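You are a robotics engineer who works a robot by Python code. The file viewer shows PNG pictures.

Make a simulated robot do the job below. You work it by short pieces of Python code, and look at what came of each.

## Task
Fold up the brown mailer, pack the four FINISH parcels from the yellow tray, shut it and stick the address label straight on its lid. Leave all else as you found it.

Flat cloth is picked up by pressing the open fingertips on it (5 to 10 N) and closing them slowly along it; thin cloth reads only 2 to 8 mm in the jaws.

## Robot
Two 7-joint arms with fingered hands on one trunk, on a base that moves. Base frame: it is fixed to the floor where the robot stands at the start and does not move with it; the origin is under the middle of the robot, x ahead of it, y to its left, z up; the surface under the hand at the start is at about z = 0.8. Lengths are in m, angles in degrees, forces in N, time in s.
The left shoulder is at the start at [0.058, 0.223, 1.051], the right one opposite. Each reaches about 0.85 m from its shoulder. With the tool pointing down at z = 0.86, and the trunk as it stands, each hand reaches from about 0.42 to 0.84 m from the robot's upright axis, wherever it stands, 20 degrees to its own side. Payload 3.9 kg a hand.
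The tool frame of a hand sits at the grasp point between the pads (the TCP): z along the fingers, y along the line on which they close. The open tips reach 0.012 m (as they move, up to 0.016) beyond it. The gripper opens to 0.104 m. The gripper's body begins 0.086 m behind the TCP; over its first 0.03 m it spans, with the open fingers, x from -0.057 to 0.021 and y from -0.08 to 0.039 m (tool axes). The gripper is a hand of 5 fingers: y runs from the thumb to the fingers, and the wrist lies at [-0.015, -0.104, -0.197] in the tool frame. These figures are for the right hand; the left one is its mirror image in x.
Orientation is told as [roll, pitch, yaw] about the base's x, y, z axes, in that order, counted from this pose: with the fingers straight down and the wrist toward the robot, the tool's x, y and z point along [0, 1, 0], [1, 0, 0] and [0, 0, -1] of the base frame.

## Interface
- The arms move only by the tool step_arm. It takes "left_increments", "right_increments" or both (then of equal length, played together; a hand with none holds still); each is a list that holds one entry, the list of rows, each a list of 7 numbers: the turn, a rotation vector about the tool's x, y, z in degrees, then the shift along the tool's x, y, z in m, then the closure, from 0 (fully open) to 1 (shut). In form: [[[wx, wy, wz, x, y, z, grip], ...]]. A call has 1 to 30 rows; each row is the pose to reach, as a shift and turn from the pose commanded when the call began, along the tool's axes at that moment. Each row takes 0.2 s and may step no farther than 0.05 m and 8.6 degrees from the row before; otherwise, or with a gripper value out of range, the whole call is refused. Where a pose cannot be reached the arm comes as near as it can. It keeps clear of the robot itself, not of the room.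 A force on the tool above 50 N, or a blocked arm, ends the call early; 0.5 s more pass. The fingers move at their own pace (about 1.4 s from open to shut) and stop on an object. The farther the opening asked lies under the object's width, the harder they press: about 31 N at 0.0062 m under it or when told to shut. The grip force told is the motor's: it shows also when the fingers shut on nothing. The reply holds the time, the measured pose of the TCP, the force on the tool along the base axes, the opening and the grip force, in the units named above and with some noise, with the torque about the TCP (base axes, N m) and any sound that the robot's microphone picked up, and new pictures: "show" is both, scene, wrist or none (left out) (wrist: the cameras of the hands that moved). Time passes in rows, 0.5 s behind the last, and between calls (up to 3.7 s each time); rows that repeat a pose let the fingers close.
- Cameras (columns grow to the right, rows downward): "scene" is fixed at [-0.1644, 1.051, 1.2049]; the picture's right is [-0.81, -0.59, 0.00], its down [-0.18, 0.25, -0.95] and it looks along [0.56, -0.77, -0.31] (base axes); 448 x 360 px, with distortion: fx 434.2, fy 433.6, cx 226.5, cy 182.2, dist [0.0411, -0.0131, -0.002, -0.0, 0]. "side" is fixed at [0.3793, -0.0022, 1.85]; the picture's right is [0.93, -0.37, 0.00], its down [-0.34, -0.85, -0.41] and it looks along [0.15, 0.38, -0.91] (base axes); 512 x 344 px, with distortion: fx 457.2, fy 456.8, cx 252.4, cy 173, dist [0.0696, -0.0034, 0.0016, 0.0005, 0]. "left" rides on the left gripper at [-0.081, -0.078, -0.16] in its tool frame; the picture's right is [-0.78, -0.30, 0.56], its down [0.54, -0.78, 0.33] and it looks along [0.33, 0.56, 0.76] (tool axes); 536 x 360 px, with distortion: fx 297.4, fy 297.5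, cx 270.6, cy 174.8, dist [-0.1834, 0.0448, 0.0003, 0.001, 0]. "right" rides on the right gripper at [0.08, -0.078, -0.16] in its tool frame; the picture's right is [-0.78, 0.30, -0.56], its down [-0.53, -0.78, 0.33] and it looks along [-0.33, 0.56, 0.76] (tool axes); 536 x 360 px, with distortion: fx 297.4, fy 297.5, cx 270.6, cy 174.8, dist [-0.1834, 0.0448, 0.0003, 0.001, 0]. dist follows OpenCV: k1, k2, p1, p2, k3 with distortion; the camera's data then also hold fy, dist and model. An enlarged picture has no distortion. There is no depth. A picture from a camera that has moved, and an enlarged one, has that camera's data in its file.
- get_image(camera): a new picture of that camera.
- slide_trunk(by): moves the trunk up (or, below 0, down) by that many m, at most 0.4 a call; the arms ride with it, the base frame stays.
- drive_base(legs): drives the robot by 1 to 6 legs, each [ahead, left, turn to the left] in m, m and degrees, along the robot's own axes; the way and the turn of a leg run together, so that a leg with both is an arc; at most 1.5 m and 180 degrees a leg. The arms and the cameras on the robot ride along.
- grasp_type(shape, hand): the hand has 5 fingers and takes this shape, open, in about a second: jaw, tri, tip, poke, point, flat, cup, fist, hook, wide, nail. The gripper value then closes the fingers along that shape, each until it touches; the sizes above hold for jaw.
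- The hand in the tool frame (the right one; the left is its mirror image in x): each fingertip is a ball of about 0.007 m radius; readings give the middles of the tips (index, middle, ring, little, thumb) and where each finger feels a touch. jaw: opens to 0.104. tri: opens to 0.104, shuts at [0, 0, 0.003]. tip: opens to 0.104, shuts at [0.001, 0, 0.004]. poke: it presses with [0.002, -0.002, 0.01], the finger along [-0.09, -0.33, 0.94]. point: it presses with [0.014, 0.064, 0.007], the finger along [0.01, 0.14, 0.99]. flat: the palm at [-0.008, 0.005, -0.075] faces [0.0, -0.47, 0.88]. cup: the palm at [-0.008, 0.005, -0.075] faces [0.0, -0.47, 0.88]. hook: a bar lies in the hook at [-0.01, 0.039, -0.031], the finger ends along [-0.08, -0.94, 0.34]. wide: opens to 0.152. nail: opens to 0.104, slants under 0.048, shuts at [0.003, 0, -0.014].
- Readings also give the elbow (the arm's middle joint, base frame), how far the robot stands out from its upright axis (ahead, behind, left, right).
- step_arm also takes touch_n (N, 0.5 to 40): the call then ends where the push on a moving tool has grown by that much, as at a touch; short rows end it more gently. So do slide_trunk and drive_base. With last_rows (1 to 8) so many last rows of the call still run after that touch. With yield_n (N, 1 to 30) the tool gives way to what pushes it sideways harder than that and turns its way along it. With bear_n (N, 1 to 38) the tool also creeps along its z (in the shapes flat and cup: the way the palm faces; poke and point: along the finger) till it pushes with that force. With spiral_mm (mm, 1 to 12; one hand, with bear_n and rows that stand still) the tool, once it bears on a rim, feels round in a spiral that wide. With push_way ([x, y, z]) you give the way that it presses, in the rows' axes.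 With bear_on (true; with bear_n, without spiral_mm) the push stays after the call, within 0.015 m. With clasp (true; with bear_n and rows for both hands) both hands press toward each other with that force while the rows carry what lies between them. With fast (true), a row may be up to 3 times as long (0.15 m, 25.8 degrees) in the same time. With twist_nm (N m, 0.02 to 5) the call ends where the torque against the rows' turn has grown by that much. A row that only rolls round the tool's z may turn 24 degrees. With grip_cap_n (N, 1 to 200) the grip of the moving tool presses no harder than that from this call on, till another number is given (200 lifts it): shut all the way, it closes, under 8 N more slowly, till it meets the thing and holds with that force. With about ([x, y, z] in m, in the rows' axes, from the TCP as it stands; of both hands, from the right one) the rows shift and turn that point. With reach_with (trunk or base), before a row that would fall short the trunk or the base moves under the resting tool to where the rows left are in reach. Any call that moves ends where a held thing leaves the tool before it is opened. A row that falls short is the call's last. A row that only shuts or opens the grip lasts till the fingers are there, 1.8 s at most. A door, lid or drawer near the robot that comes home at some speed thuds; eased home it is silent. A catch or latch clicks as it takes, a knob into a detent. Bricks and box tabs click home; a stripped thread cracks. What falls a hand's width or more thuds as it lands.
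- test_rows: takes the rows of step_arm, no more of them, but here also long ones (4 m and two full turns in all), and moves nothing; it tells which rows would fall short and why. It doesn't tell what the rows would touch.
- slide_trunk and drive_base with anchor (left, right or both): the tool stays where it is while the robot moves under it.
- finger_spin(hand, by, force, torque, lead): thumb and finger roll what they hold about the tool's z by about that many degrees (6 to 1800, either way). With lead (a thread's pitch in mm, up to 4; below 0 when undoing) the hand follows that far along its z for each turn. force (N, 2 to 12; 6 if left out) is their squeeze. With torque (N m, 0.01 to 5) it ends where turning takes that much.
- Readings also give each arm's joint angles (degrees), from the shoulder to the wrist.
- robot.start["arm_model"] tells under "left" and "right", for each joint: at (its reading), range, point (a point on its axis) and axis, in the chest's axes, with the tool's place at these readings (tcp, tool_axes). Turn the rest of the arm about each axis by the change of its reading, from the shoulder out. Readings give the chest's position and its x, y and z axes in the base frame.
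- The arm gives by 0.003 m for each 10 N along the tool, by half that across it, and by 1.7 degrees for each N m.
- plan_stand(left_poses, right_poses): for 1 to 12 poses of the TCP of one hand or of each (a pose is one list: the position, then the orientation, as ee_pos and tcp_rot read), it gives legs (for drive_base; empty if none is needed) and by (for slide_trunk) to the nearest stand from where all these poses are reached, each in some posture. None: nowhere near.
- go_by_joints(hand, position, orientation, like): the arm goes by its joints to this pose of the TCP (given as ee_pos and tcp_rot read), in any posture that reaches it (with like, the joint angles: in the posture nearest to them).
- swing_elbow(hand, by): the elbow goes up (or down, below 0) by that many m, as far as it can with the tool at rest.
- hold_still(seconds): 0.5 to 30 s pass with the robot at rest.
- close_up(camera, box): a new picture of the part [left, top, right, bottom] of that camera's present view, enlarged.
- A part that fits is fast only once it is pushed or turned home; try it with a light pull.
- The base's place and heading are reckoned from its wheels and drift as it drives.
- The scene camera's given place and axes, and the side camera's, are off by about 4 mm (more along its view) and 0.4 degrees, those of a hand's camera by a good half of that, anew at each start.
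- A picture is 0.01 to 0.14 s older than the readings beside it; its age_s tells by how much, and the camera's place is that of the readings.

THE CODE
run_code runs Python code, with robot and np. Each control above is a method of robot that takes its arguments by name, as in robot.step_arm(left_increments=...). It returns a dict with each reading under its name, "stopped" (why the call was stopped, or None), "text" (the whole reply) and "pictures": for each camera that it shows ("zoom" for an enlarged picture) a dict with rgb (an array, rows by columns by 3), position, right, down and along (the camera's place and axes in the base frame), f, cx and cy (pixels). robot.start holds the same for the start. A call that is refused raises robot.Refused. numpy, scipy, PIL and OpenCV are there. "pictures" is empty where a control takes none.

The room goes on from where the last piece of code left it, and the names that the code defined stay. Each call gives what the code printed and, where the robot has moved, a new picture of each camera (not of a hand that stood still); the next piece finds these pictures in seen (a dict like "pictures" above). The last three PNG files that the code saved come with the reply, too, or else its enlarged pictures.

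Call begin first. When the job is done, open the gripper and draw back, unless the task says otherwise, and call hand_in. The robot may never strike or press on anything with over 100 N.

Request:
begin()

```text
The code runs in /workdir/runs/start0.
clock: 0.0
left_ee_pos: [0.3698, 0.424, 1.0917]
left_tcp_rot: [-0.1, 0.1, 0.0]
left_wrist_force: [-0.5, -0.5, 0.4]
left_torque: [0.02, 0.02, 0.0]
left_opening: 0.1034
left_grasp_force: 0.1
left_shape: jaw
left_fingertips: [[-0.006, 0.0581, 0.0031], [0.0108, 0.0588, 0.0037], [0.0285, 0.0598, 0.0004], [0.0424, 0.057, -0.0189], [-0.0001, -0.0592, 0.0021]]
left_joint angles: [28.2, 95.8, 27.3, 112.9, 98.5, -95.9, 25.6]
left_elbow: [0.061, 0.5479, 1.096]
right_ee_pos: [0.4356, 0.038, 1.0928]
right_tcp_rot: [-0.1, 0.0, 0.0]
right_wrist_force: [0.1, 0.4, -0.6]
right_torque: [-0.05, -0.01, 0.01]
right_opening: 0.1036
right_grasp_force: 0.0
right_shape: jaw
right_fingertips: [[0.0061, 0.0586, 0.0023], [-0.0116, 0.059, 0.0046], [-0.0284, 0.0587, 0.001], [-0.0433, 0.0566, -0.0189], [0.0003, -0.0592, 0.0015]]
right_joint angles: [122.4, 10.0, -68.7, 99.6, -101.4, 110.3, -95.0]
right_elbow: [0.3554, -0.2603, 1.1846]
trunk travel left (down, up): [-0.175, 0.216]
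robot x, y, heading: [-0.0009, 0.0031, -0.3]
stands out: [0.511, 0.424, 0.618, 0.321]
chest position: [0.0192, 0.0023, 1.0565]
chest axes: [[0.9859, -0.0004, -0.1675], [0.0, 1.0, -0.0021], [0.1675, 0.0021, 0.9859]]
at 0 s; pictures: scene, right, left, side
```

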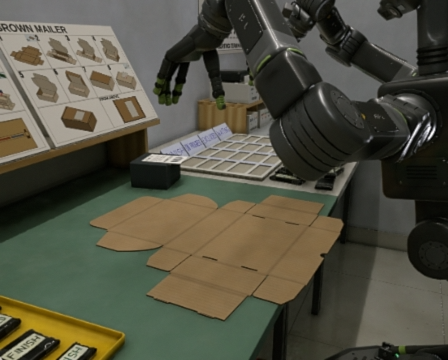

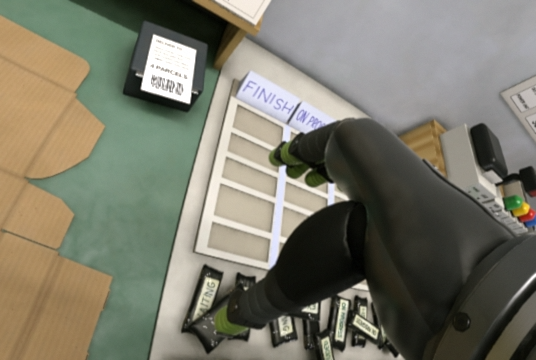

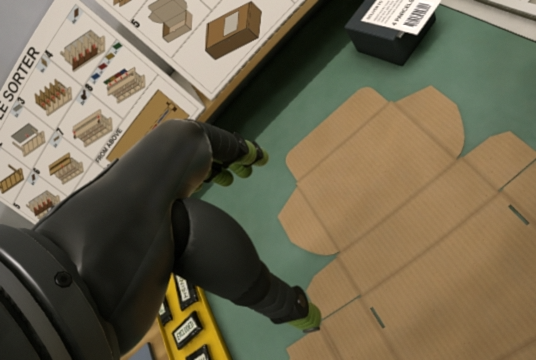

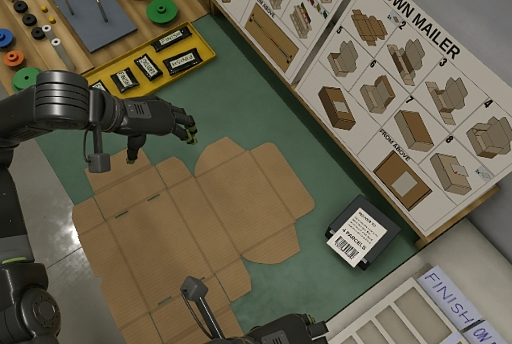

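```python
import numpy as np, cv2
from PIL import Image
print(robot.start.keys())
print(robot.start['text'] if 'text' in robot.start else '')
print(robot.start['arm_model'])
def save(p,name,scale=1):
    im=Image.fromarray(p['rgb'])
    if scale!=1: im=im.resize((int(im.width*scale),int(im.height*scale)),Image.LANCZOS)
    im.save(name)
r=robot.close_up(camera='side',box=[300,0,512,230]); print(r['text']); save(r['pictures']['zoom'],'a.png')
print(r['pictures']['zoom']['rgb'].shape)
r=robot.close_up(camera='scene',box=[0,15,170,165]); save(r['pictures']['zoom'],'b.png')
r=robot.close_up(camera='side',box=[60,120,330,344]); save(r['pictures']['zoom'],'c.png')
```

```text
dict_keys(['stopped', 'text', 'clock', 'left_ee_pos', 'left_tcp_rot', 'left_wrist_force', 'left_torque', 'left_opening', 'left_grasp_force', 'left_shape', 'left_fingertips', 'left_joint angles', 'left_elbow', 'right_ee_pos', 'right_tcp_rot', 'right_wrist_force', 'right_torque', 'right_opening', 'right_grasp_force', 'right_shape', 'right_fingertips', 'right_joint angles', 'right_elbow', 'trunk travel left (down, up)', 'robot x, y, heading', 'stands out', 'chest position', 'chest axes', 'pictures', 'arm_model'])
clock: 0.0
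left_ee_pos: [0.3698, 0.424, 1.0917]
left_tcp_rot: [-0.1, 0.1, 0.0]
left_wrist_force: [-0.5, -0.5, 0.4]
left_torque: [0.02, 0.02, 0.0]
left_opening: 0.1034
left_grasp_force: 0.1
left_shape: jaw
left_fingertips: [[-0.006, 0.0581, 0.0031], [0.0108, 0.0588, 0.0037], [0.0285, 0.0598, 0.0004], [0.0424, 0.057, -0.0189], [-0.0001, -0.0592, 0.0021]]
left_joint angles: [28.2, 95.8, 27.3, 112.9, 98.5, -95.9, 25.6]
left_elbow: [0.061, 0.5479, 1.096]
right_ee_pos: [0.4356, 0.038, 1.0928]
right_tcp_rot: [-0.1, 0.0, 0.0]
right_wrist_force: [0.1, 0.4, -0.6]
right_torque: [-0.05, -0.01, 0.01]
right_opening: 0.1036
right_grasp_force: 0.0
right_shape: jaw
right_fingertips: [[0.0061, 0.0586, 0.0023], [-0.0116, 0.059, 0.0046], [-0.0284, 0.0587, 0.001], [-0.0433, 0.0566, -0.0189], [0.0003, -0.0592, 0.0015]]
right_joint angles: [122.4, 10.0, -68.7, 99.6, -101.4, 110.3, -95.0]
right_elbow: [0.3554, -0.2603, 1.1846]
trunk travel left (down, up): [-0.175, 0.216]
robot x, y, heading: [-0.0009, 0.0031, -0.3]
stands out: [0.511, 0.424, 0.618, 0.321]
chest position: [0.0192, 0.0023, 1.0565]
chest axes: [[0.9859, -0.0004, -0.1675], [0.0, 1.0, -0.0021], [0.1675, 0.0021, 0.9859]]
{'left': {'at': [28.16, 95.81, 27.27, 112.94, 98.48, -95.88, 25.6], 'range': [[-66.0, 170.0], [-23.0, 147.0], [-147.0, 147.0], [2.0, 144.0], [-164.0, 164.0], [-115.0, 115.0], [-172.0, 172.0]], 'point': [[0.0388, 0.1513, 0.0008], [0.0388, 0.2208, 0.001], [0.0341, 0.3186, 0.0099], [0.0344, 0.5457, 0.0473], [0.0903, 0.5219, 0.1252], [0.2017, 0.4331, 0.2735], [0.2417, 0.4332, 0.2357]], 'axis': [[0.0004, -1.0, -0.0021], [0.8812, -0.0007, 0.4728], [0.0482, -0.9947, -0.0913], [0.8217, 0.0915, -0.5625], [-0.5417, 0.4318, -0.7212], [-0.2961, -0.901, -0.317], [-0.7271, -0.0026, 0.6866]], 'slides': [False, False, False, False, False, False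, False], 'tcp': [0.3377, 0.4187, 0.0965], 'tool_axes': [[-0.0006, 1.0, 0.0032], [0.9859, 0.0, 0.1675], [0.1675, 0.0033, -0.9859]]}, 'right': {'at': [122.41, 10.02, -68.69, 99.62, -101.38, 110.35, -95.05], 'range': [[-66.0, 170.0], [-23.0, 147.0], [-147.0, 147.0], [2.0, 144.0], [-164.0, 164.0], [-115.0, 115.0], [-172.0, 172.0]], 'point': [[0.0389, -0.1558, 0.0002], [0.039, -0.2253, 0.0], [0.1206, -0.2425, 0.0519], [0.31, -0.2642, 0.181], [0.3072, -0.1743, 0.2219], [0.2667, 0.0175, 0.284], [0.3067, 0.0177, 0.2462]], 'axis': [[0.0004, -1.0, -0.0021], [0.5367, 0.002, -0.8437], [0.8309, -0.1748, 0.5282], [-0.5533, -0.3597, 0.7513], [-0.1967, 0.9329, 0.3018], [-0.6844, 0.0897, -0.7236], [0.7267, 0.0027, -0.6869]], 'slides': [False, False, False, False, False, False, False], 'tcp': [0.4026, 0.0332, 0.107], 'tool_axes': [[-0.0008, 1.0, 0.0032], [0.986, 0.0002, 0.167], [0.167, 0.0032, -0.986]]}}
1.51 times; it has an f, cx and cy of its own
(346, 512, 3)
at 0 s; pictures: a.png, b.png, c.png
```

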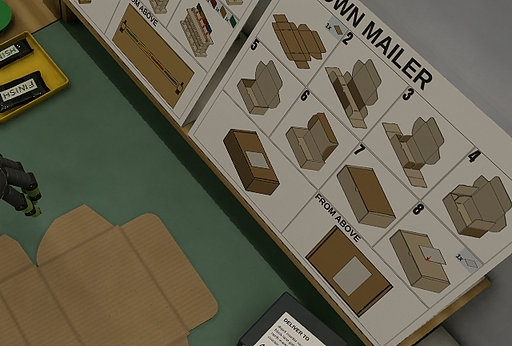

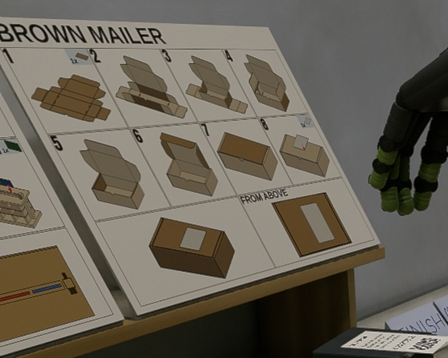

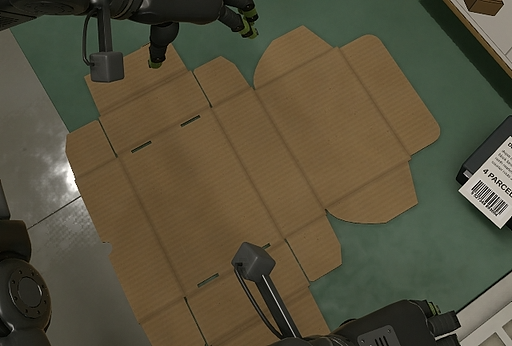

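```python
def zoom(cam,box,name,scale=2):
    r=robot.close_up(camera=cam,box=box); p=r['pictures']['zoom']; save(p,name,scale); return p
zoom('scene',[5,25,65,73],'a.png',2)
zoom('scene',[58,25,118,73],'b.png',2)
zoom('scene',[20,58,85,110],'c.png',2)
```

```text
at 0 s; pictures: a.png, b.png, c.png
```

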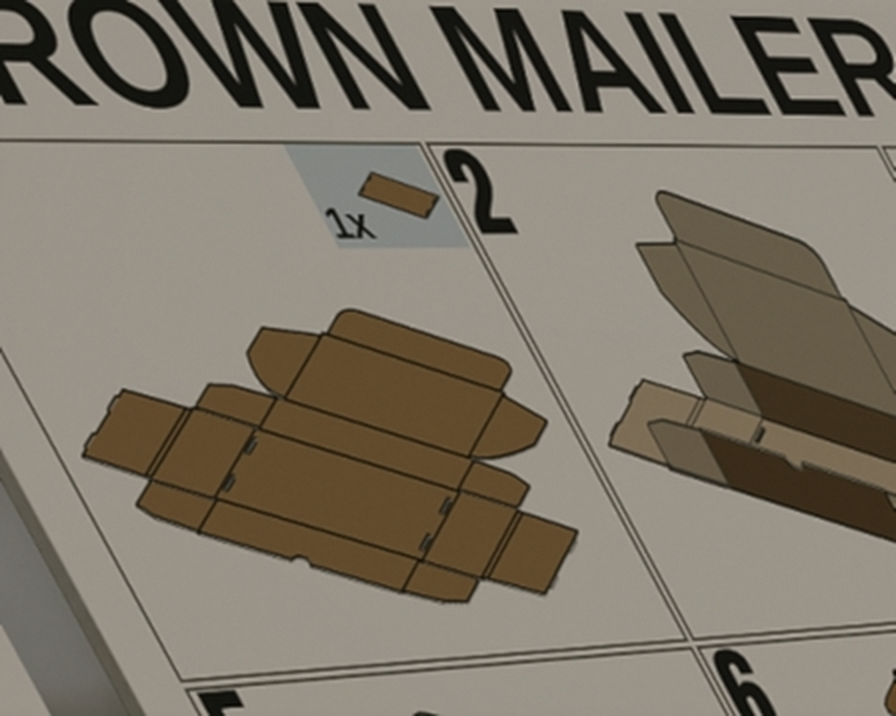

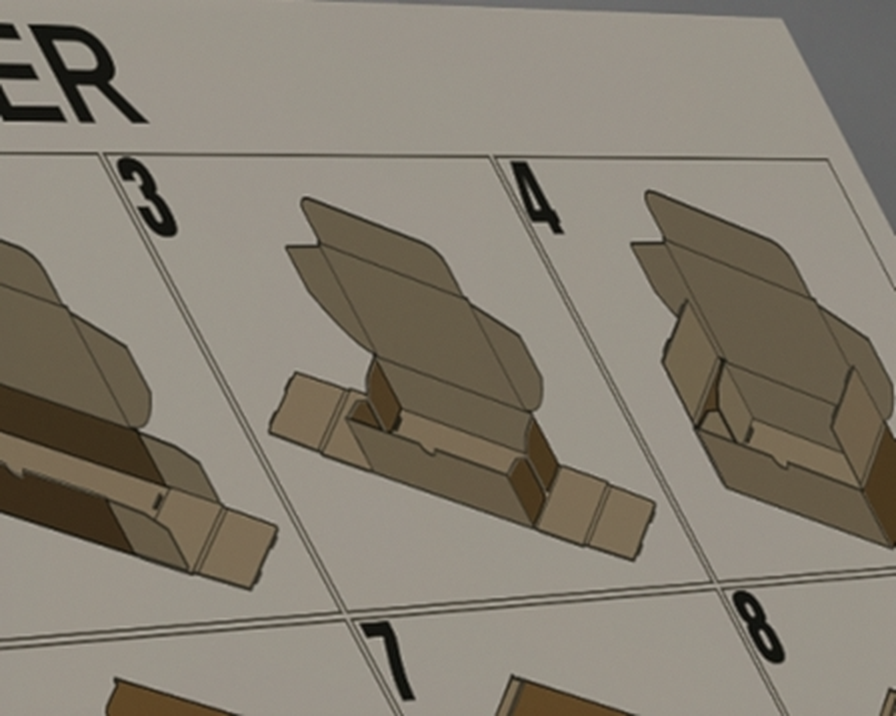

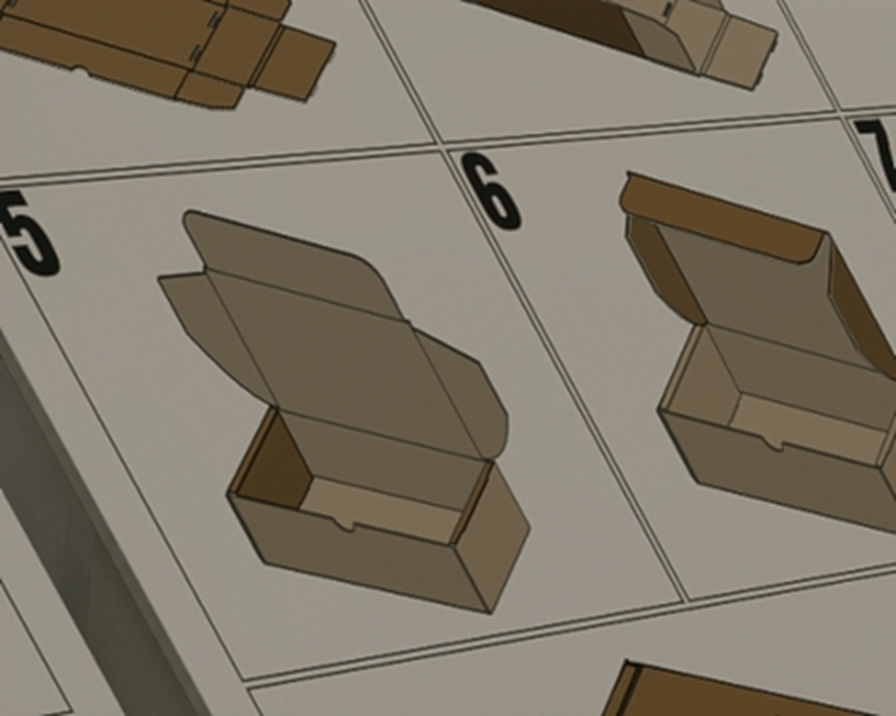

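```python
zoom('side',[335,0,445,90],'a.png',2)
zoom('side',[410,55,512,160],'b.png',2)
zoom('side',[310,35,440,160],'c.png',2)
```

```text
at 0 s; pictures: a.png, b.png, c.png
```

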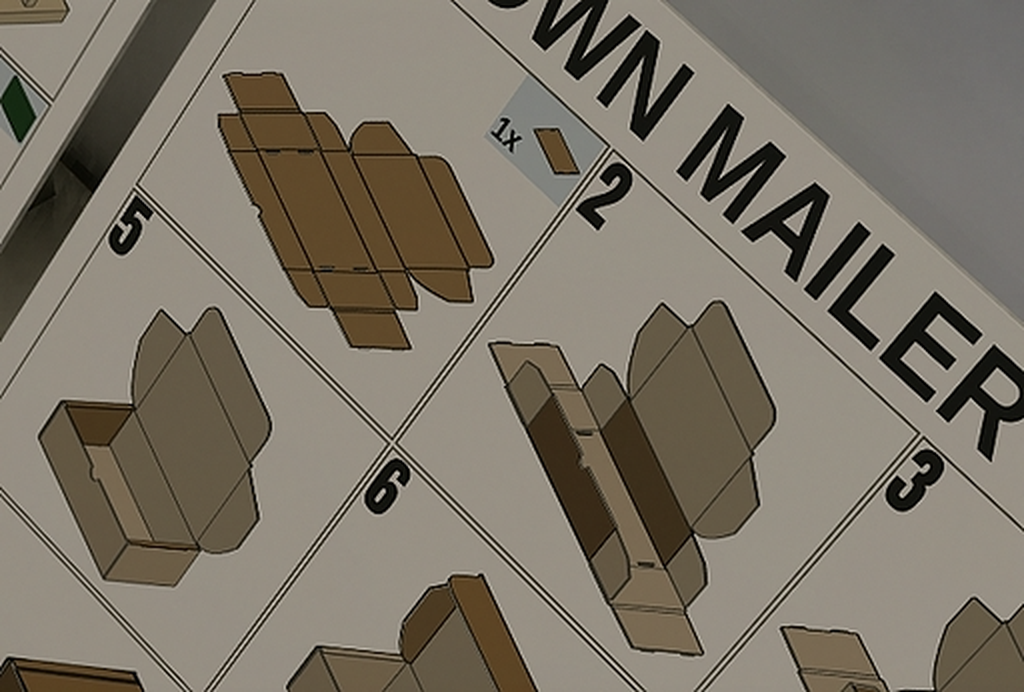

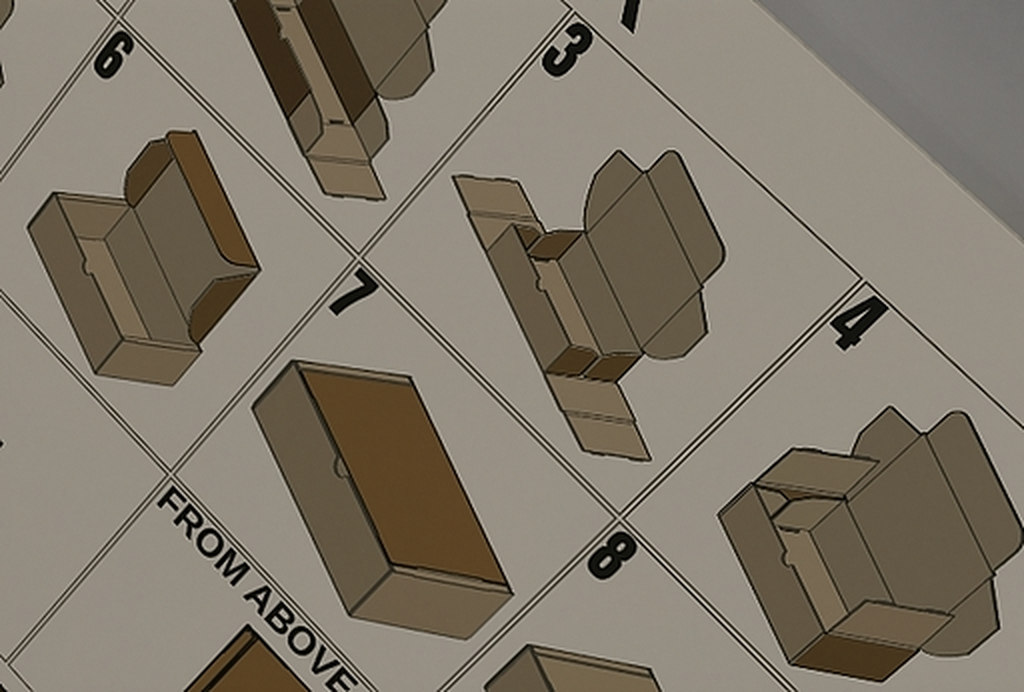

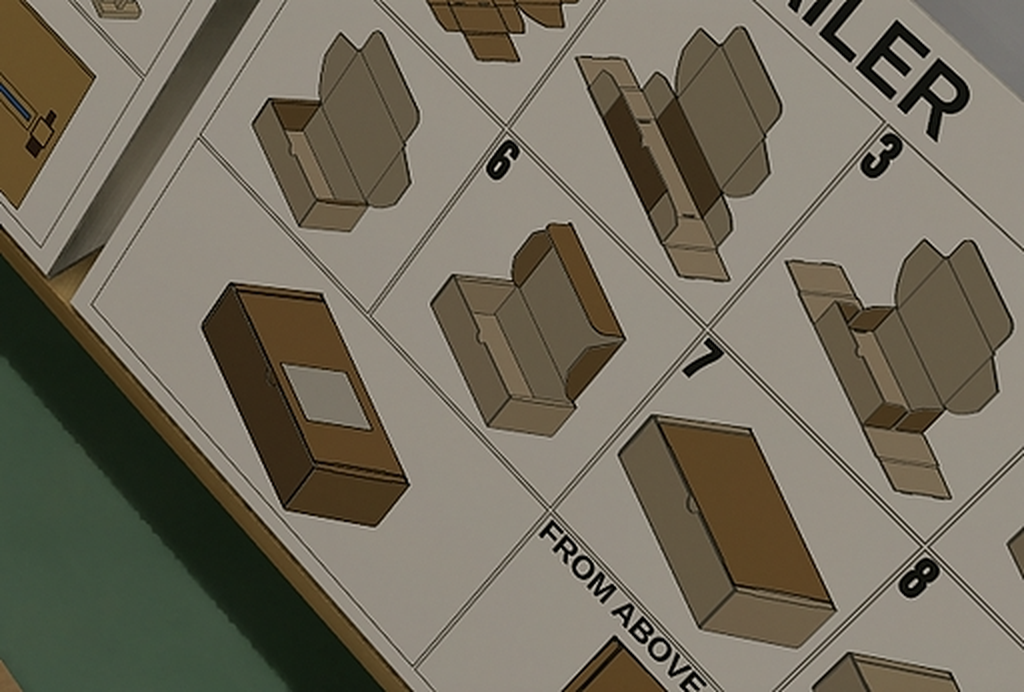

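```python
zoom('side',[365,120,490,225],'a.png',2)
zoom('side',[315,185,415,280],'b.png',2)
zoom('side',[70,10,230,120],'c.png',2)
```

```text
at 0 s; pictures: a.png, b.png, c.png
```

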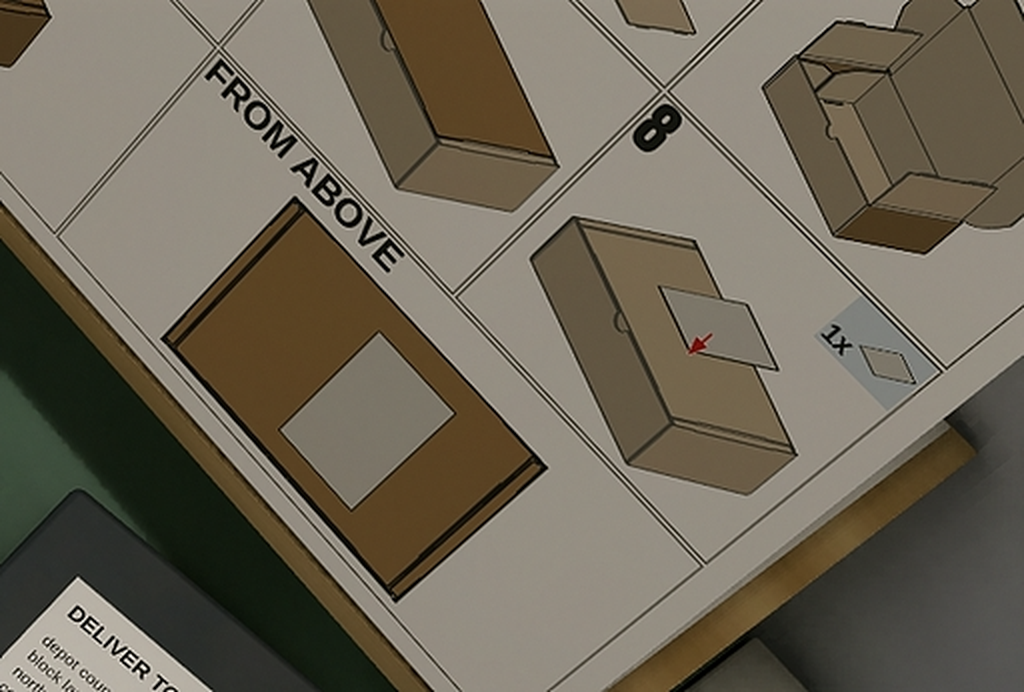

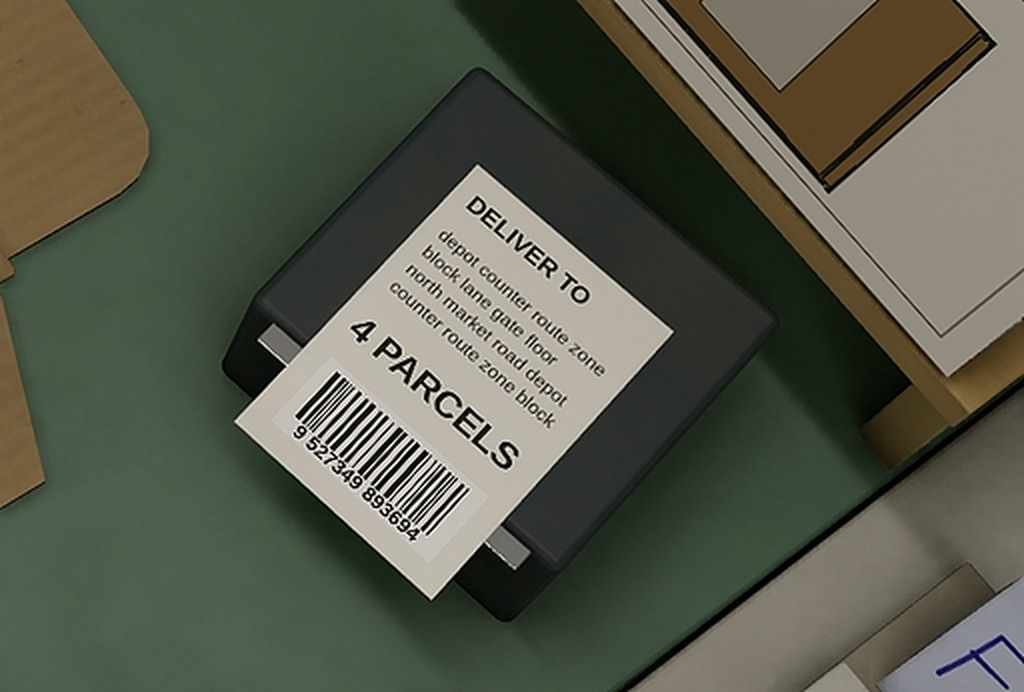

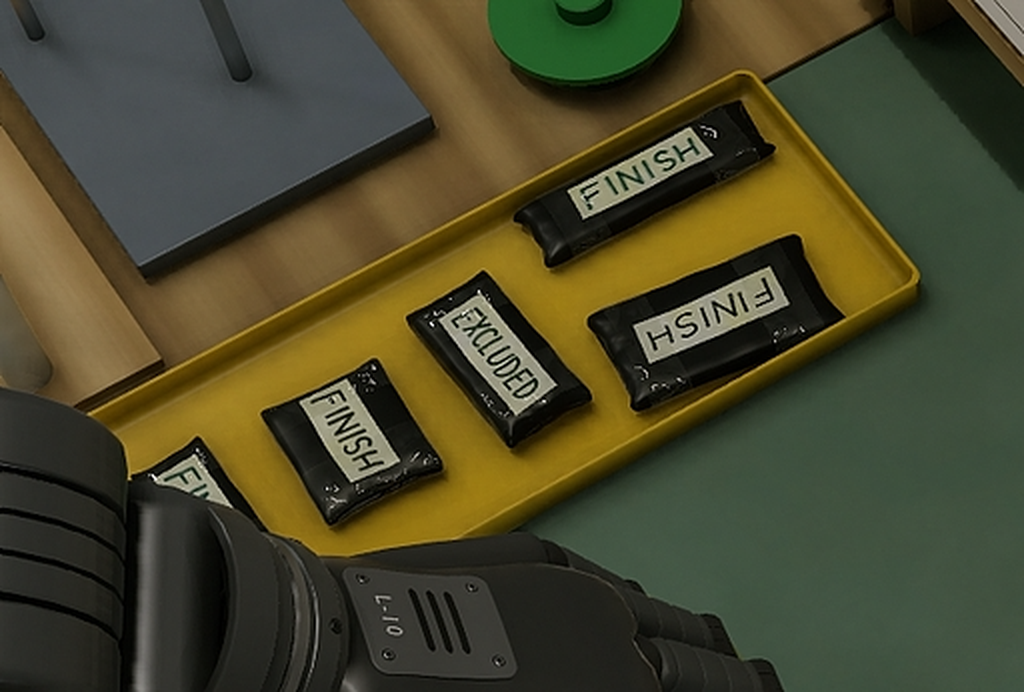

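```python
from scipy.spatial.transform import Rotation as Rot
from PIL import ImageDraw
for k,p in robot.start['pictures'].items():
    print(k,{a:(b if a!='rgb' else b.shape) for a,b in p.items()})
def camR(p):
    M=np.array([p['right'],p['down'],p['along']],float)
    U,S,Vt=np.linalg.svd(M); return U@Vt
def camK(p):
    return np.array([[p['f'],0,p['cx']],[0,p.get('fy',p['f']),p['cy']],[0,0,1.]]), np.array(p.get('dist',[0,0,0,0,0]) or [0,0,0,0,0],float)
def proj(p,X):
    X=np.atleast_2d(np.array(X,float)); K,d=camK(p)
    c=(X-np.array(p['position']))@camR(p).T
    x=c[:,0]/c[:,2]; y=c[:,1]/c[:,2]; r2=x*x+y*y
    k1,k2,p1,p2,k3=d
    rad=1+k1*r2+k2*r2**2+k3*r2**3
    xd=x*rad+2*p1*x*y+p2*(r2+2*x*x); yd=y*rad+p1*(r2+2*y*y)+2*p2*x*y
    uv=np.stack([K[0,0]*xd+K[0,2],K[1,1]*yd+K[1,2]],1)
    uv[(c[:,2]<=0.01)|(r2>2.5)]=-1e4
    return uv
def ray(p,uv):
    K,d=camK(p)
    n=cv2.undistortPointsIter(np.array([[uv]],float),K,d,None,None,(3,50,1e-9))[0,0]
    v=camR(p).T@np.array([n[0],n[1],1.]); return np.array(p['position'],float),v/np.linalg.norm(v)
def onz(p,uv,z):
    o,v=ray(p,uv); return o+v*(z-o[2])/v[2]
def tri(*obs):
    A=np.zeros((3,3)); b=np.zeros(3); rs=[ray(p,uv) for p,uv in obs]
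    for o,v in rs:
        M=np.eye(3)-np.outer(v,v); A+=M; b+=M@o
    X=np.linalg.solve(A,b)
    return X,[float(np.linalg.norm((np.eye(3)-np.outer(v,v))@(X-o))) for o,v in rs]
def topview(p,z,x0,x1,y0,y1,res=0.001,name=None,grid=0.05):
    # up = +x, left = +y
    xs=np.arange(x1,x0,-res); ys=np.arange(y1,y0,-res)
    Y,X=np.meshgrid(ys,xs)
    uv=proj(p,np.stack([X.ravel(),Y.ravel(),np.full(X.size,z)],1)).reshape(X.shape+(2,)).astype(np.float32)
    im=cv2.remap(p['rgb'],uv[...,0],uv[...,1],cv2.INTER_CUBIC)
    I=Image.fromarray(im); D=ImageDraw.Draw(I,'RGBA')
    if grid:
        for x in np.arange(np.ceil(x0/grid)*grid,x1,grid):
            v=(x1-x)/res; D.line([(0,v),(I.width,v)],fill=(0,255,255,70)); D.text((2,v),f'{x:.2f}',fill=(255,255,0))
        for y in np.arange(np.ceil(y0/grid)*grid,y1,grid):
            u=(y1-y)/res; D.line([(u,0),(u,I.height)],fill=(0,255,255,70)); D.text((u+2,2),f'{y:.2f}',fill=(255,255,0))
    if name: I.save(name)
    return I
P=robot.start['pictures']
topview(P['side'],0.8,0.15,0.95,-0.15,0.95,0.001,'a.png')
topview(P['scene'],0.8,0.15,0.95,-0.15,0.95,0.001,'b.png')
topview(P['left'],0.8,0.15,0.95,-0.15,0.95,0.001,'c.png')
```

```text
scene {'position': array([-0.1644,  1.051 ,  1.2049]), 'right': array([-0.8098, -0.5867,  0.    ]), 'down': array([-0.1837,  0.2535, -0.9497]), 'along': array([ 0.5572, -0.7691, -0.3131]), 'f': 434.2, 'cx': 226.5, 'cy': 182.2, 'fy': 433.6, 'dist': array([ 0.0411, -0.0131, -0.002 , -0.    ,  0.    ]), 'model': 'radial', 'age_s': 0.029, 'rgb': (360, 448, 3)}
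right {'position': array([0.3571, 0.1185, 1.2536]), 'right': array([ 0.2968, -0.7762,  0.5562]), 'down': array([-0.7767, -0.5351, -0.3323]), 'along': array([ 0.5556, -0.3334, -0.7616]), 'f': 297.4, 'cx': 270.6, 'cy': 174.8, 'fy': 297.5, 'dist': array([-0.1834,  0.0448,  0.0003,  0.001 ,  0.    ]), 'model': 'radial', 'age_s': 0.029, 'rgb': (360, 536, 3)}
left {'position': array([0.2917, 0.3421, 1.2521]), 'right': array([-0.2958, -0.7767, -0.5561]), 'down': array([-0.7779,  0.5338, -0.3317]), 'along': array([ 0.5545,  0.3344, -0.762 ]), 'f': 297.4, 'cx': 270.6, 'cy': 174.8, 'fy': 297.5, 'dist': array([-0.1834,  0.0448,  0.0003,  0.001 ,  0.    ]), 'model': 'radial', 'age_s': 0.043, 'rgb': (360, 536, 3)}
side {'position': array([ 0.3793, -0.0022,  1.85  ]), 'right': array([ 0.9273, -0.3744,  0.    ]), 'down': array([-0.342, -0.847, -0.407]), 'along': array([ 0.1524,  0.3774, -0.9134]), 'f': 457.2, 'cx': 252.4, 'cy': 173.0, 'fy': 456.8, 'dist': array([ 0.0696, -0.0034,  0.0016,  0.0005,  0.    ]), 'model': 'radial', 'age_s': 0.035, 'rgb': (344, 512, 3)}
Traceback (most recent call last):
  File "code5", line 48, in <module>
    topview(P['side'],0.8,0.15,0.95,-0.15,0.95,0.001,'a.png')
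    ~~~~~~~^^^^^^^^^^^^^^^^^^^^^^^^^^^^^^^^^^^^^^^^^^^^^^^^^^
  File "code5", line 37, in topview
    uv=proj(p,np.stack([X.ravel(),Y.ravel(),np.full(X.size,z)],1)).reshape(X.shape+(2,)).astype(np.float32)
       ~~~~^^^^^^^^^^^^^^^^^^^^^^^^^^^^^^^^^^^^^^^^^^^^^^^^^^^^^^^
  File "code5", line 12, in proj
    X=np.atleast_2d(np.array(X,float)); K,d=camK(p)
                                            ~~~~^^^
  File "code5", line 10, in camK
    return np.array([[p['f'],0,p['cx']],[0,p.get('fy',p['f']),p['cy']],[0,0,1.]]), np.array(p.get('dist',[0,0,0,0,0]) or [0,0,0,0,0],float)
                                                                                            ^^^^^^^^^^^^^^^^^^^^^^^^^^^^^^^^^^^^^^^^
ValueError: The truth value of an array with more than one element is ambiguous. Use a.any() or a.all()
at 0 s; pictures: none, as the robot has not moved
```

```python
def camK(p):
    d=p.get('dist',None)
    if d is None: d=np.zeros(5)
    return np.array([[p['f'],0,p['cx']],[0,p.get('fy',p['f']),p['cy']],[0,0,1.]]), np.array(d,float)
topview(P['side'],0.8,0.15,0.95,-0.15,0.95,0.001,'a.png')
topview(P['scene'],0.8,0.15,0.95,-0.15,0.95,0.001,'b.png')
topview(P['left'],0.8,0.15,0.95,-0.15,0.95,0.001,'c.png')
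```

```text
at 0 s; pictures: a.png, b.png, c.png
```

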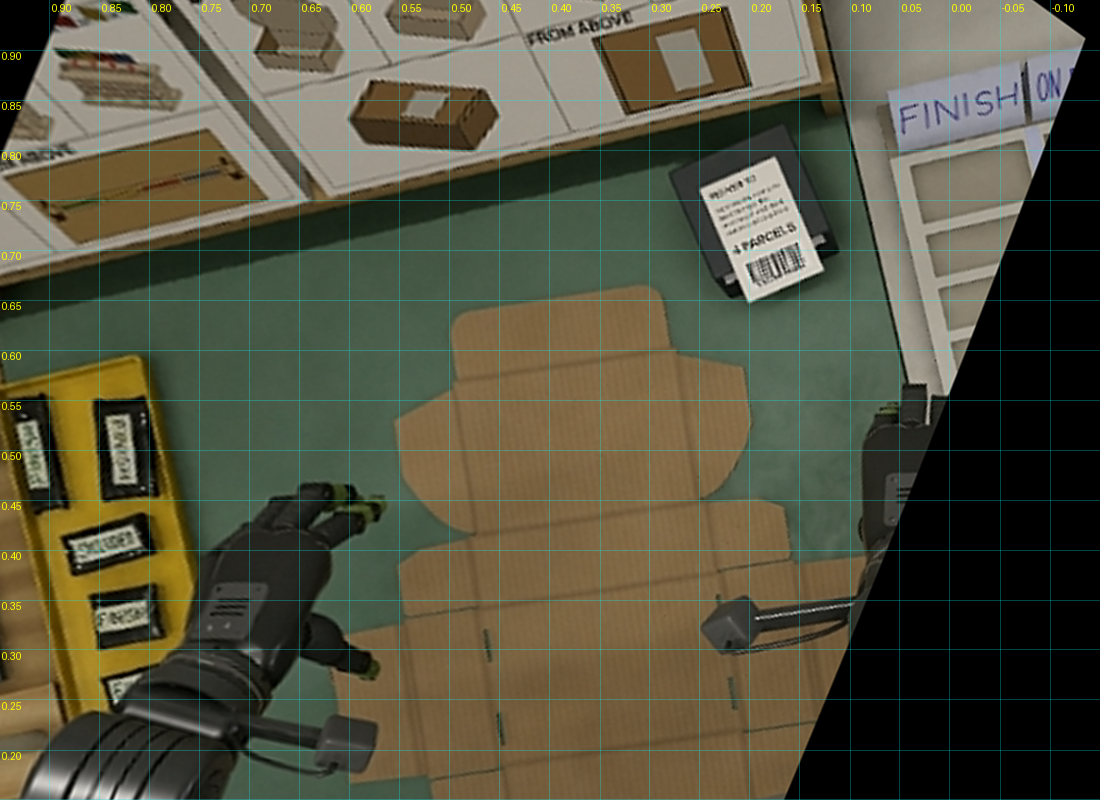

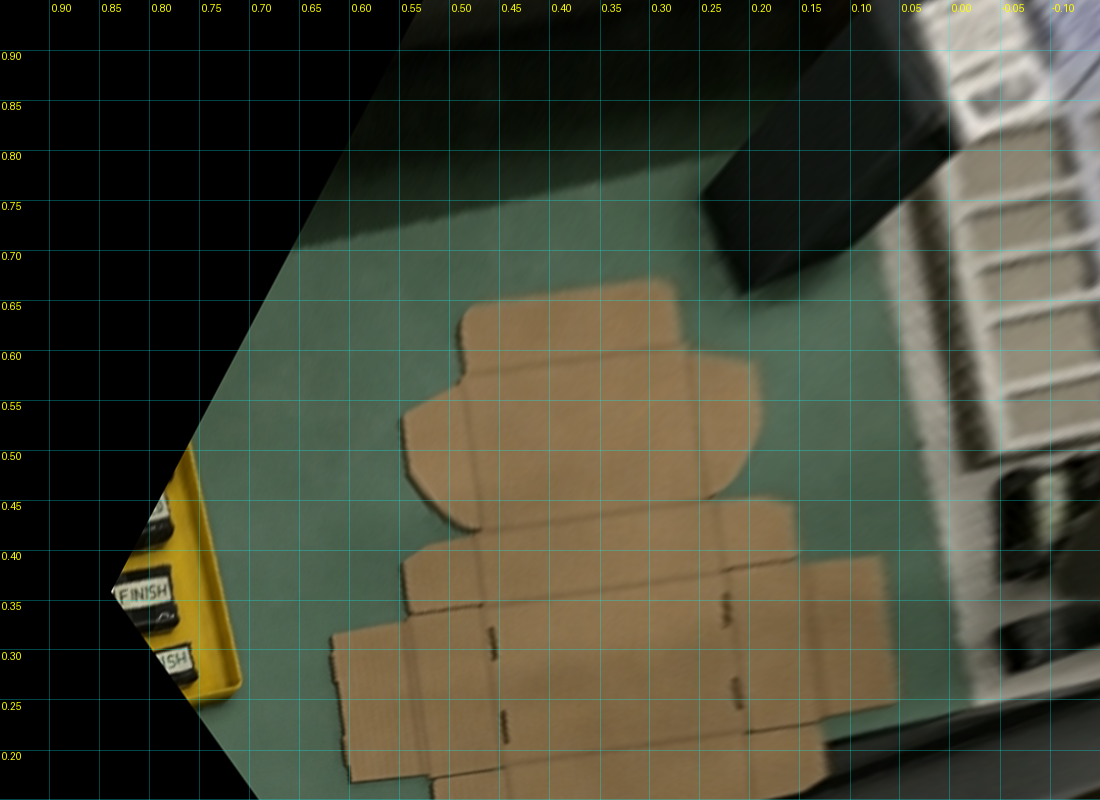

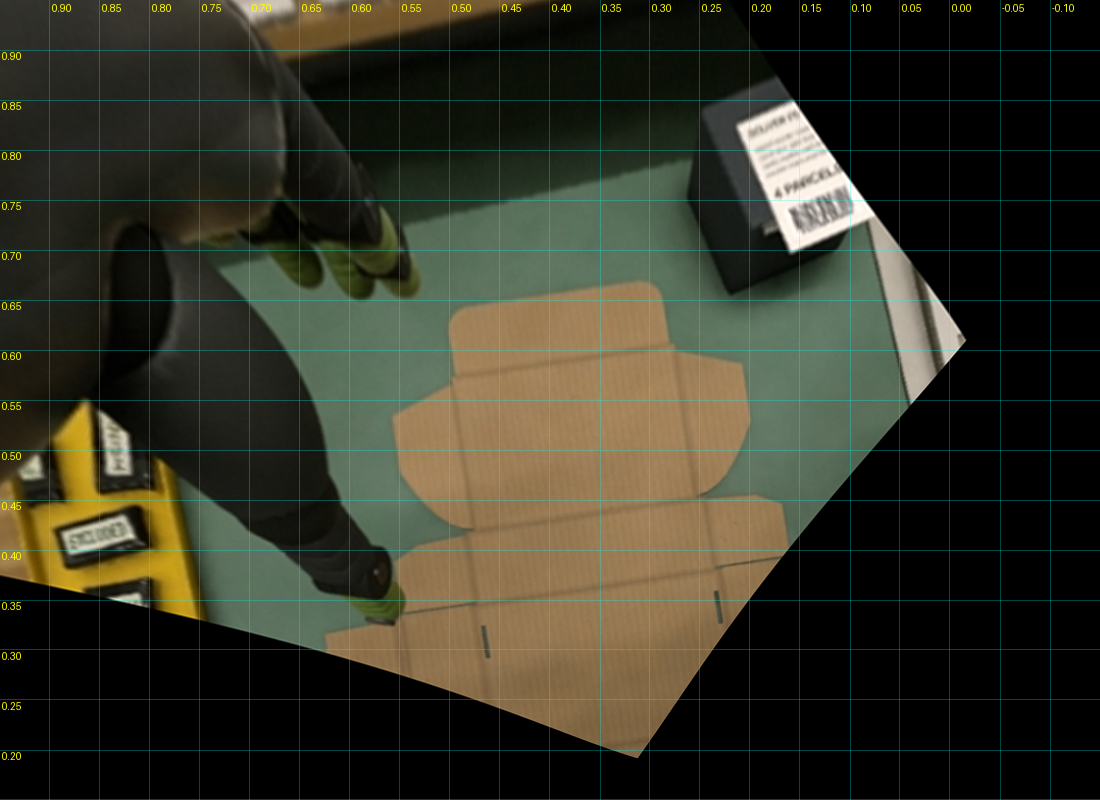

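```python
topview(P['side'],0.8,-0.1,0.7,-0.15,0.95,0.001,'a.png')
zoom('scene',[180,150,448,360],'b.png',2)
zoom('side',[0,100,260,344],'c.png',2)
```

```text
at 0 s; pictures: a.png, b.png, c.png
```

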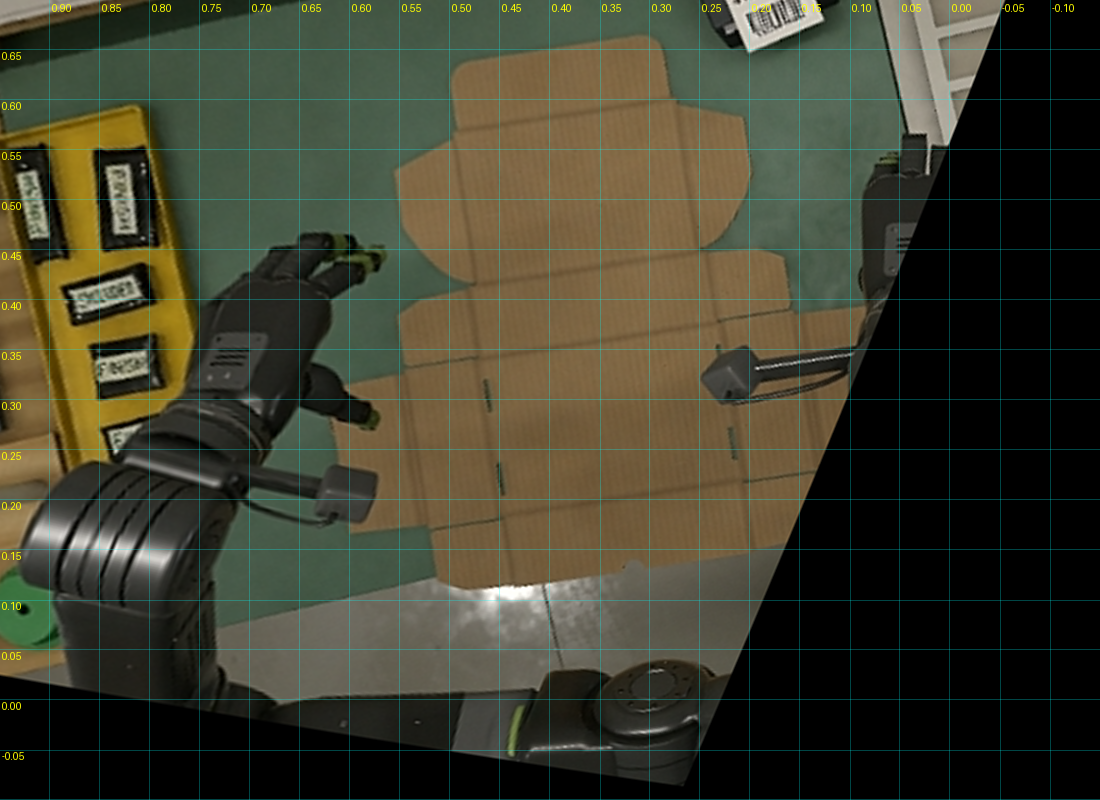

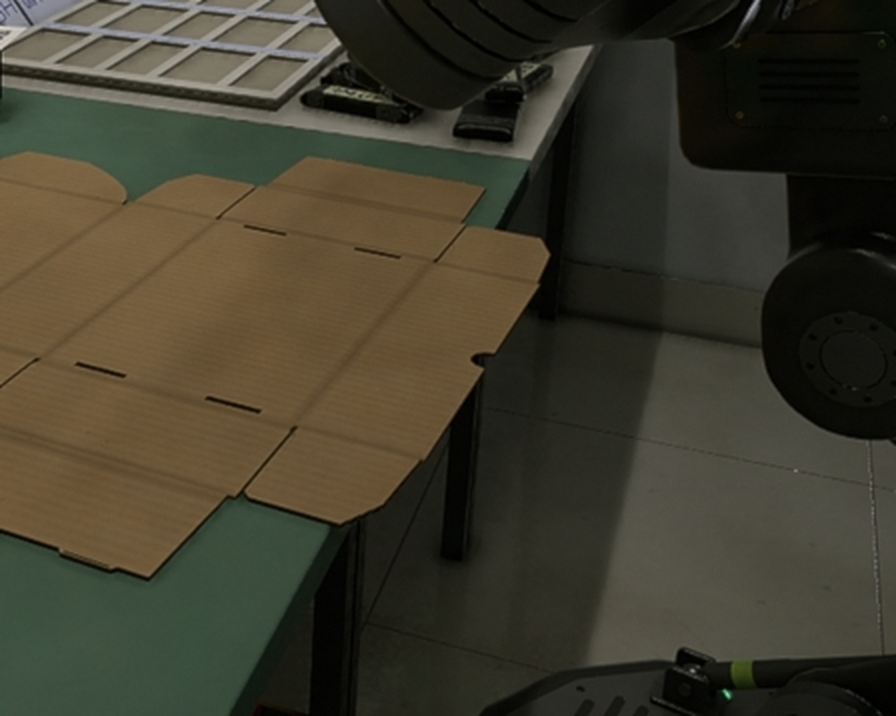

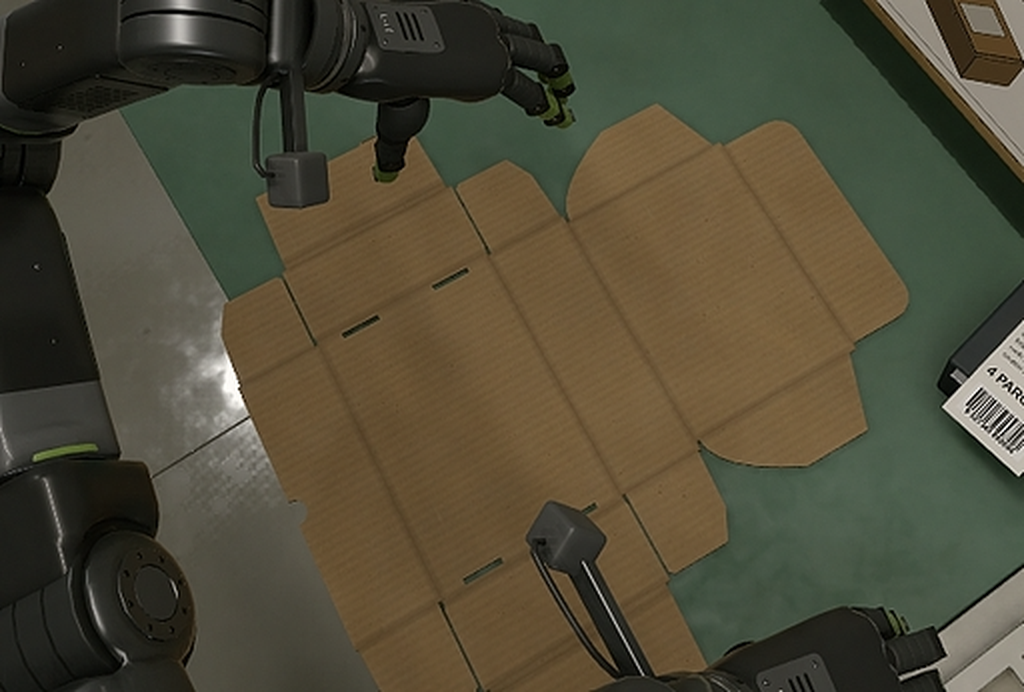

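```python
R0=np.array([[0,1,0],[1,0,0],[0,0,-1.]]).T
def rpy2R(r): return Rot.from_euler('xyz',r,degrees=True).as_matrix()@R0
def R2rpy(R): return Rot.from_matrix(R@R0.T).as_euler('xyz',degrees=True)
def Rax(ax,deg):
    ax=np.array(ax,float); return Rot.from_rotvec(ax/np.linalg.norm(ax)*np.radians(deg)).as_matrix()
AM=robot.start['arm_model']
def fk_chest(h,q):
    m=AM[h]; R=np.eye(3); t=np.zeros(3); pts=[]; axs=[]
    for i in range(7):
        p=np.array(m['point'][i]); a=np.array(m['axis'][i])
        pts.append(R@p+t); axs.append(R@a/np.linalg.norm(a))
        Ri=Rax(a,q[i]-m['at'][i]); ti=p-Ri@p
        t=R@ti+t; R=R@Ri
    return R@np.array(m['tcp'])+t, R@np.array(m['tool_axes']).T, np.array(pts), np.array(axs)
S=robot.start
def chest(s): return np.array(s['chest position']), np.array(s['chest axes']).T
for h in ['left','right']:
    cp,cR=chest(S); p,R,pts,axs=fk_chest(h,S[h+'_joint angles'])
    print(h,cp+cR@p,S[h+'_ee_pos'],R2rpy(cR@R),(cp+pts@cR.T).round(3),S[h+'_elbow'])
    cR2=cR.T; print('alt',cp+cR2@p,R2rpy(cR2@R))
# mosaic of zooms
Z=[]
for box in ([60,130,190,220],[150,125,280,215],[210,130,340,220],[200,195,330,285],[130,200,260,290],[60,195,190,285],[80,254,210,344],[160,254,290,344]):
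    Z.append(robot.close_up(camera='side',box=box)['pictures']['zoom'])
print({a:(b if a!='rgb' else b.shape) for a,b in Z[0].items()})
```

```text
left [0.36823749 0.42115423 1.09458043] [0.3698, 0.424, 1.0917] [ 0.02303961 -0.04680151  0.01478237] [[0.058 0.154 1.05 ]
 [0.058 0.223 1.051]
 [0.054 0.321 1.06 ]
 [0.061 0.548 1.096]
 [0.129 0.525 1.164]
 [0.264 0.436 1.292]
 [0.297 0.436 1.248]] [0.061, 0.5479, 1.096]
alt [0.33561886 0.42088241 1.20942585] [ 2.65469720e-01 -1.93313047e+01 -3.52139957e-03]
right [0.43414796 0.03588295 1.09442802] [0.4356, 0.038, 1.0928] [ 0.12879008  0.02506943 -0.00687198] [[ 0.058 -0.154  1.051]
 [ 0.058 -0.223  1.05 ]
 [ 0.147 -0.24   1.088]
 [ 0.355 -0.262  1.184]
 [ 0.359 -0.172  1.224]
 [ 0.33   0.02   1.292]
 [ 0.363  0.021  1.248]] [0.3554, -0.2603, 1.1846]
alt [0.39830278 0.0355948  1.22947675] [  0.37868916 -19.25934136  -0.02613713]
{'position': array([ 0.3793, -0.0022,  1.85  ]), 'right': array([ 0.9273, -0.3744,  0.    ]), 'down': array([-0.342, -0.847, -0.407]), 'along': array([ 0.1524,  0.3774, -0.9134]), 'f': 1756.1, 'cx': 740.8, 'cy': 165.2, 'age_s': 0.035, 'rgb': (346, 512, 3)}
at 0 s; pictures: 021_zoom.png, 022_zoom.png, 023_zoom.png
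```

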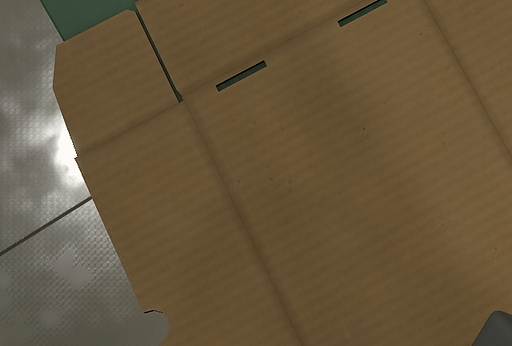

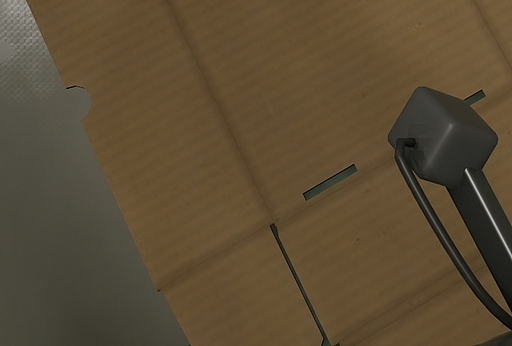

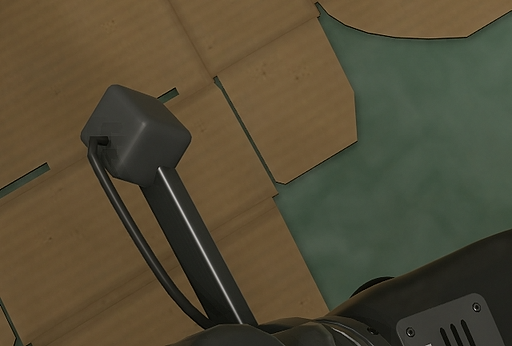

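```python
for uv in [(316,315),(343,245)]: print(onz(P['scene'],uv,0.0))
ST=dict(robot.start)
def upd(r):
    global ST
    for k,v in r.items():
        if k not in('pictures',): ST[k]=v
    return r
def brief(r,hands=('left','right')):
    s=f"t={r.get('clock')} stop={r.get('stopped')}"
    for h in hands:
        if h+'_ee_pos' in r:
            s+=f"\n  {h}: p={np.round(r[h+'_ee_pos'],4).tolist()} rpy={r[h+'_tcp_rot']} F={r[h+'_wrist_force']} open={r[h+'_opening']} gf={r[h+'_grasp_force']}"
    print(s)
r=upd(robot.drive_base(legs=[[-0.26,0,0]])); print(r['text'])
```

```text
[ 0.5047216  -0.57172171  0.        ]
[ 0.67574733 -1.32832431  0.        ]
clock: 2.4
left_ee_pos: [0.1029, 0.4238, 1.0926]
left_tcp_rot: [-0.1, 0.0, 0.0]
left_wrist_force: [0.2, 0.6, -0.6]
left_torque: [-0.01, -0.04, 0.0]
left_opening: 0.1034
left_grasp_force: 0.2
left_shape: jaw
left_fingertips: [[-0.006, 0.0581, 0.0031], [0.0108, 0.0588, 0.0037], [0.0285, 0.0598, 0.0004], [0.0424, 0.057, -0.0189], [-0.0001, -0.0592, 0.0021]]
left_joint angles: [28.2, 95.8, 27.3, 112.9, 98.6, -95.9, 25.6]
left_elbow: [-0.2019, 0.549, 1.0962]
right_ee_pos: [0.1682, 0.0371, 1.0945]
right_tcp_rot: [-0.1, 0.0, 0.0]
right_wrist_force: [-0.2, 0.1, -0.7]
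right_torque: [0.01, -0.03, -0.02]
right_opening: 0.1036
right_grasp_force: 0.1
right_shape: jaw
right_fingertips: [[0.0061, 0.0586, 0.0023], [-0.0116, 0.059, 0.0046], [-0.0284, 0.0587, 0.001], [-0.0433, 0.0566, -0.0189], [0.0003, -0.0592, 0.0015]]
right_joint angles: [122.4, 10.0, -68.7, 99.6, -101.3, 110.4, -95.1]
right_elbow: [0.0869, -0.259, 1.183]
trunk travel left (down, up): [-0.175, 0.216]
robot x, y, heading: [-0.2675, -0.001, -0.0]
stands out: [0.51, 0.424, 0.618, 0.321]
chest position: [-0.2466, 0.0021, 1.0565]
chest axes: [[0.986, -0.0003, -0.1667], [0.0, 1.0, -0.0021], [0.1667, 0.0021, 0.986]]
at 2 s; pictures: scene, right, left, side
```

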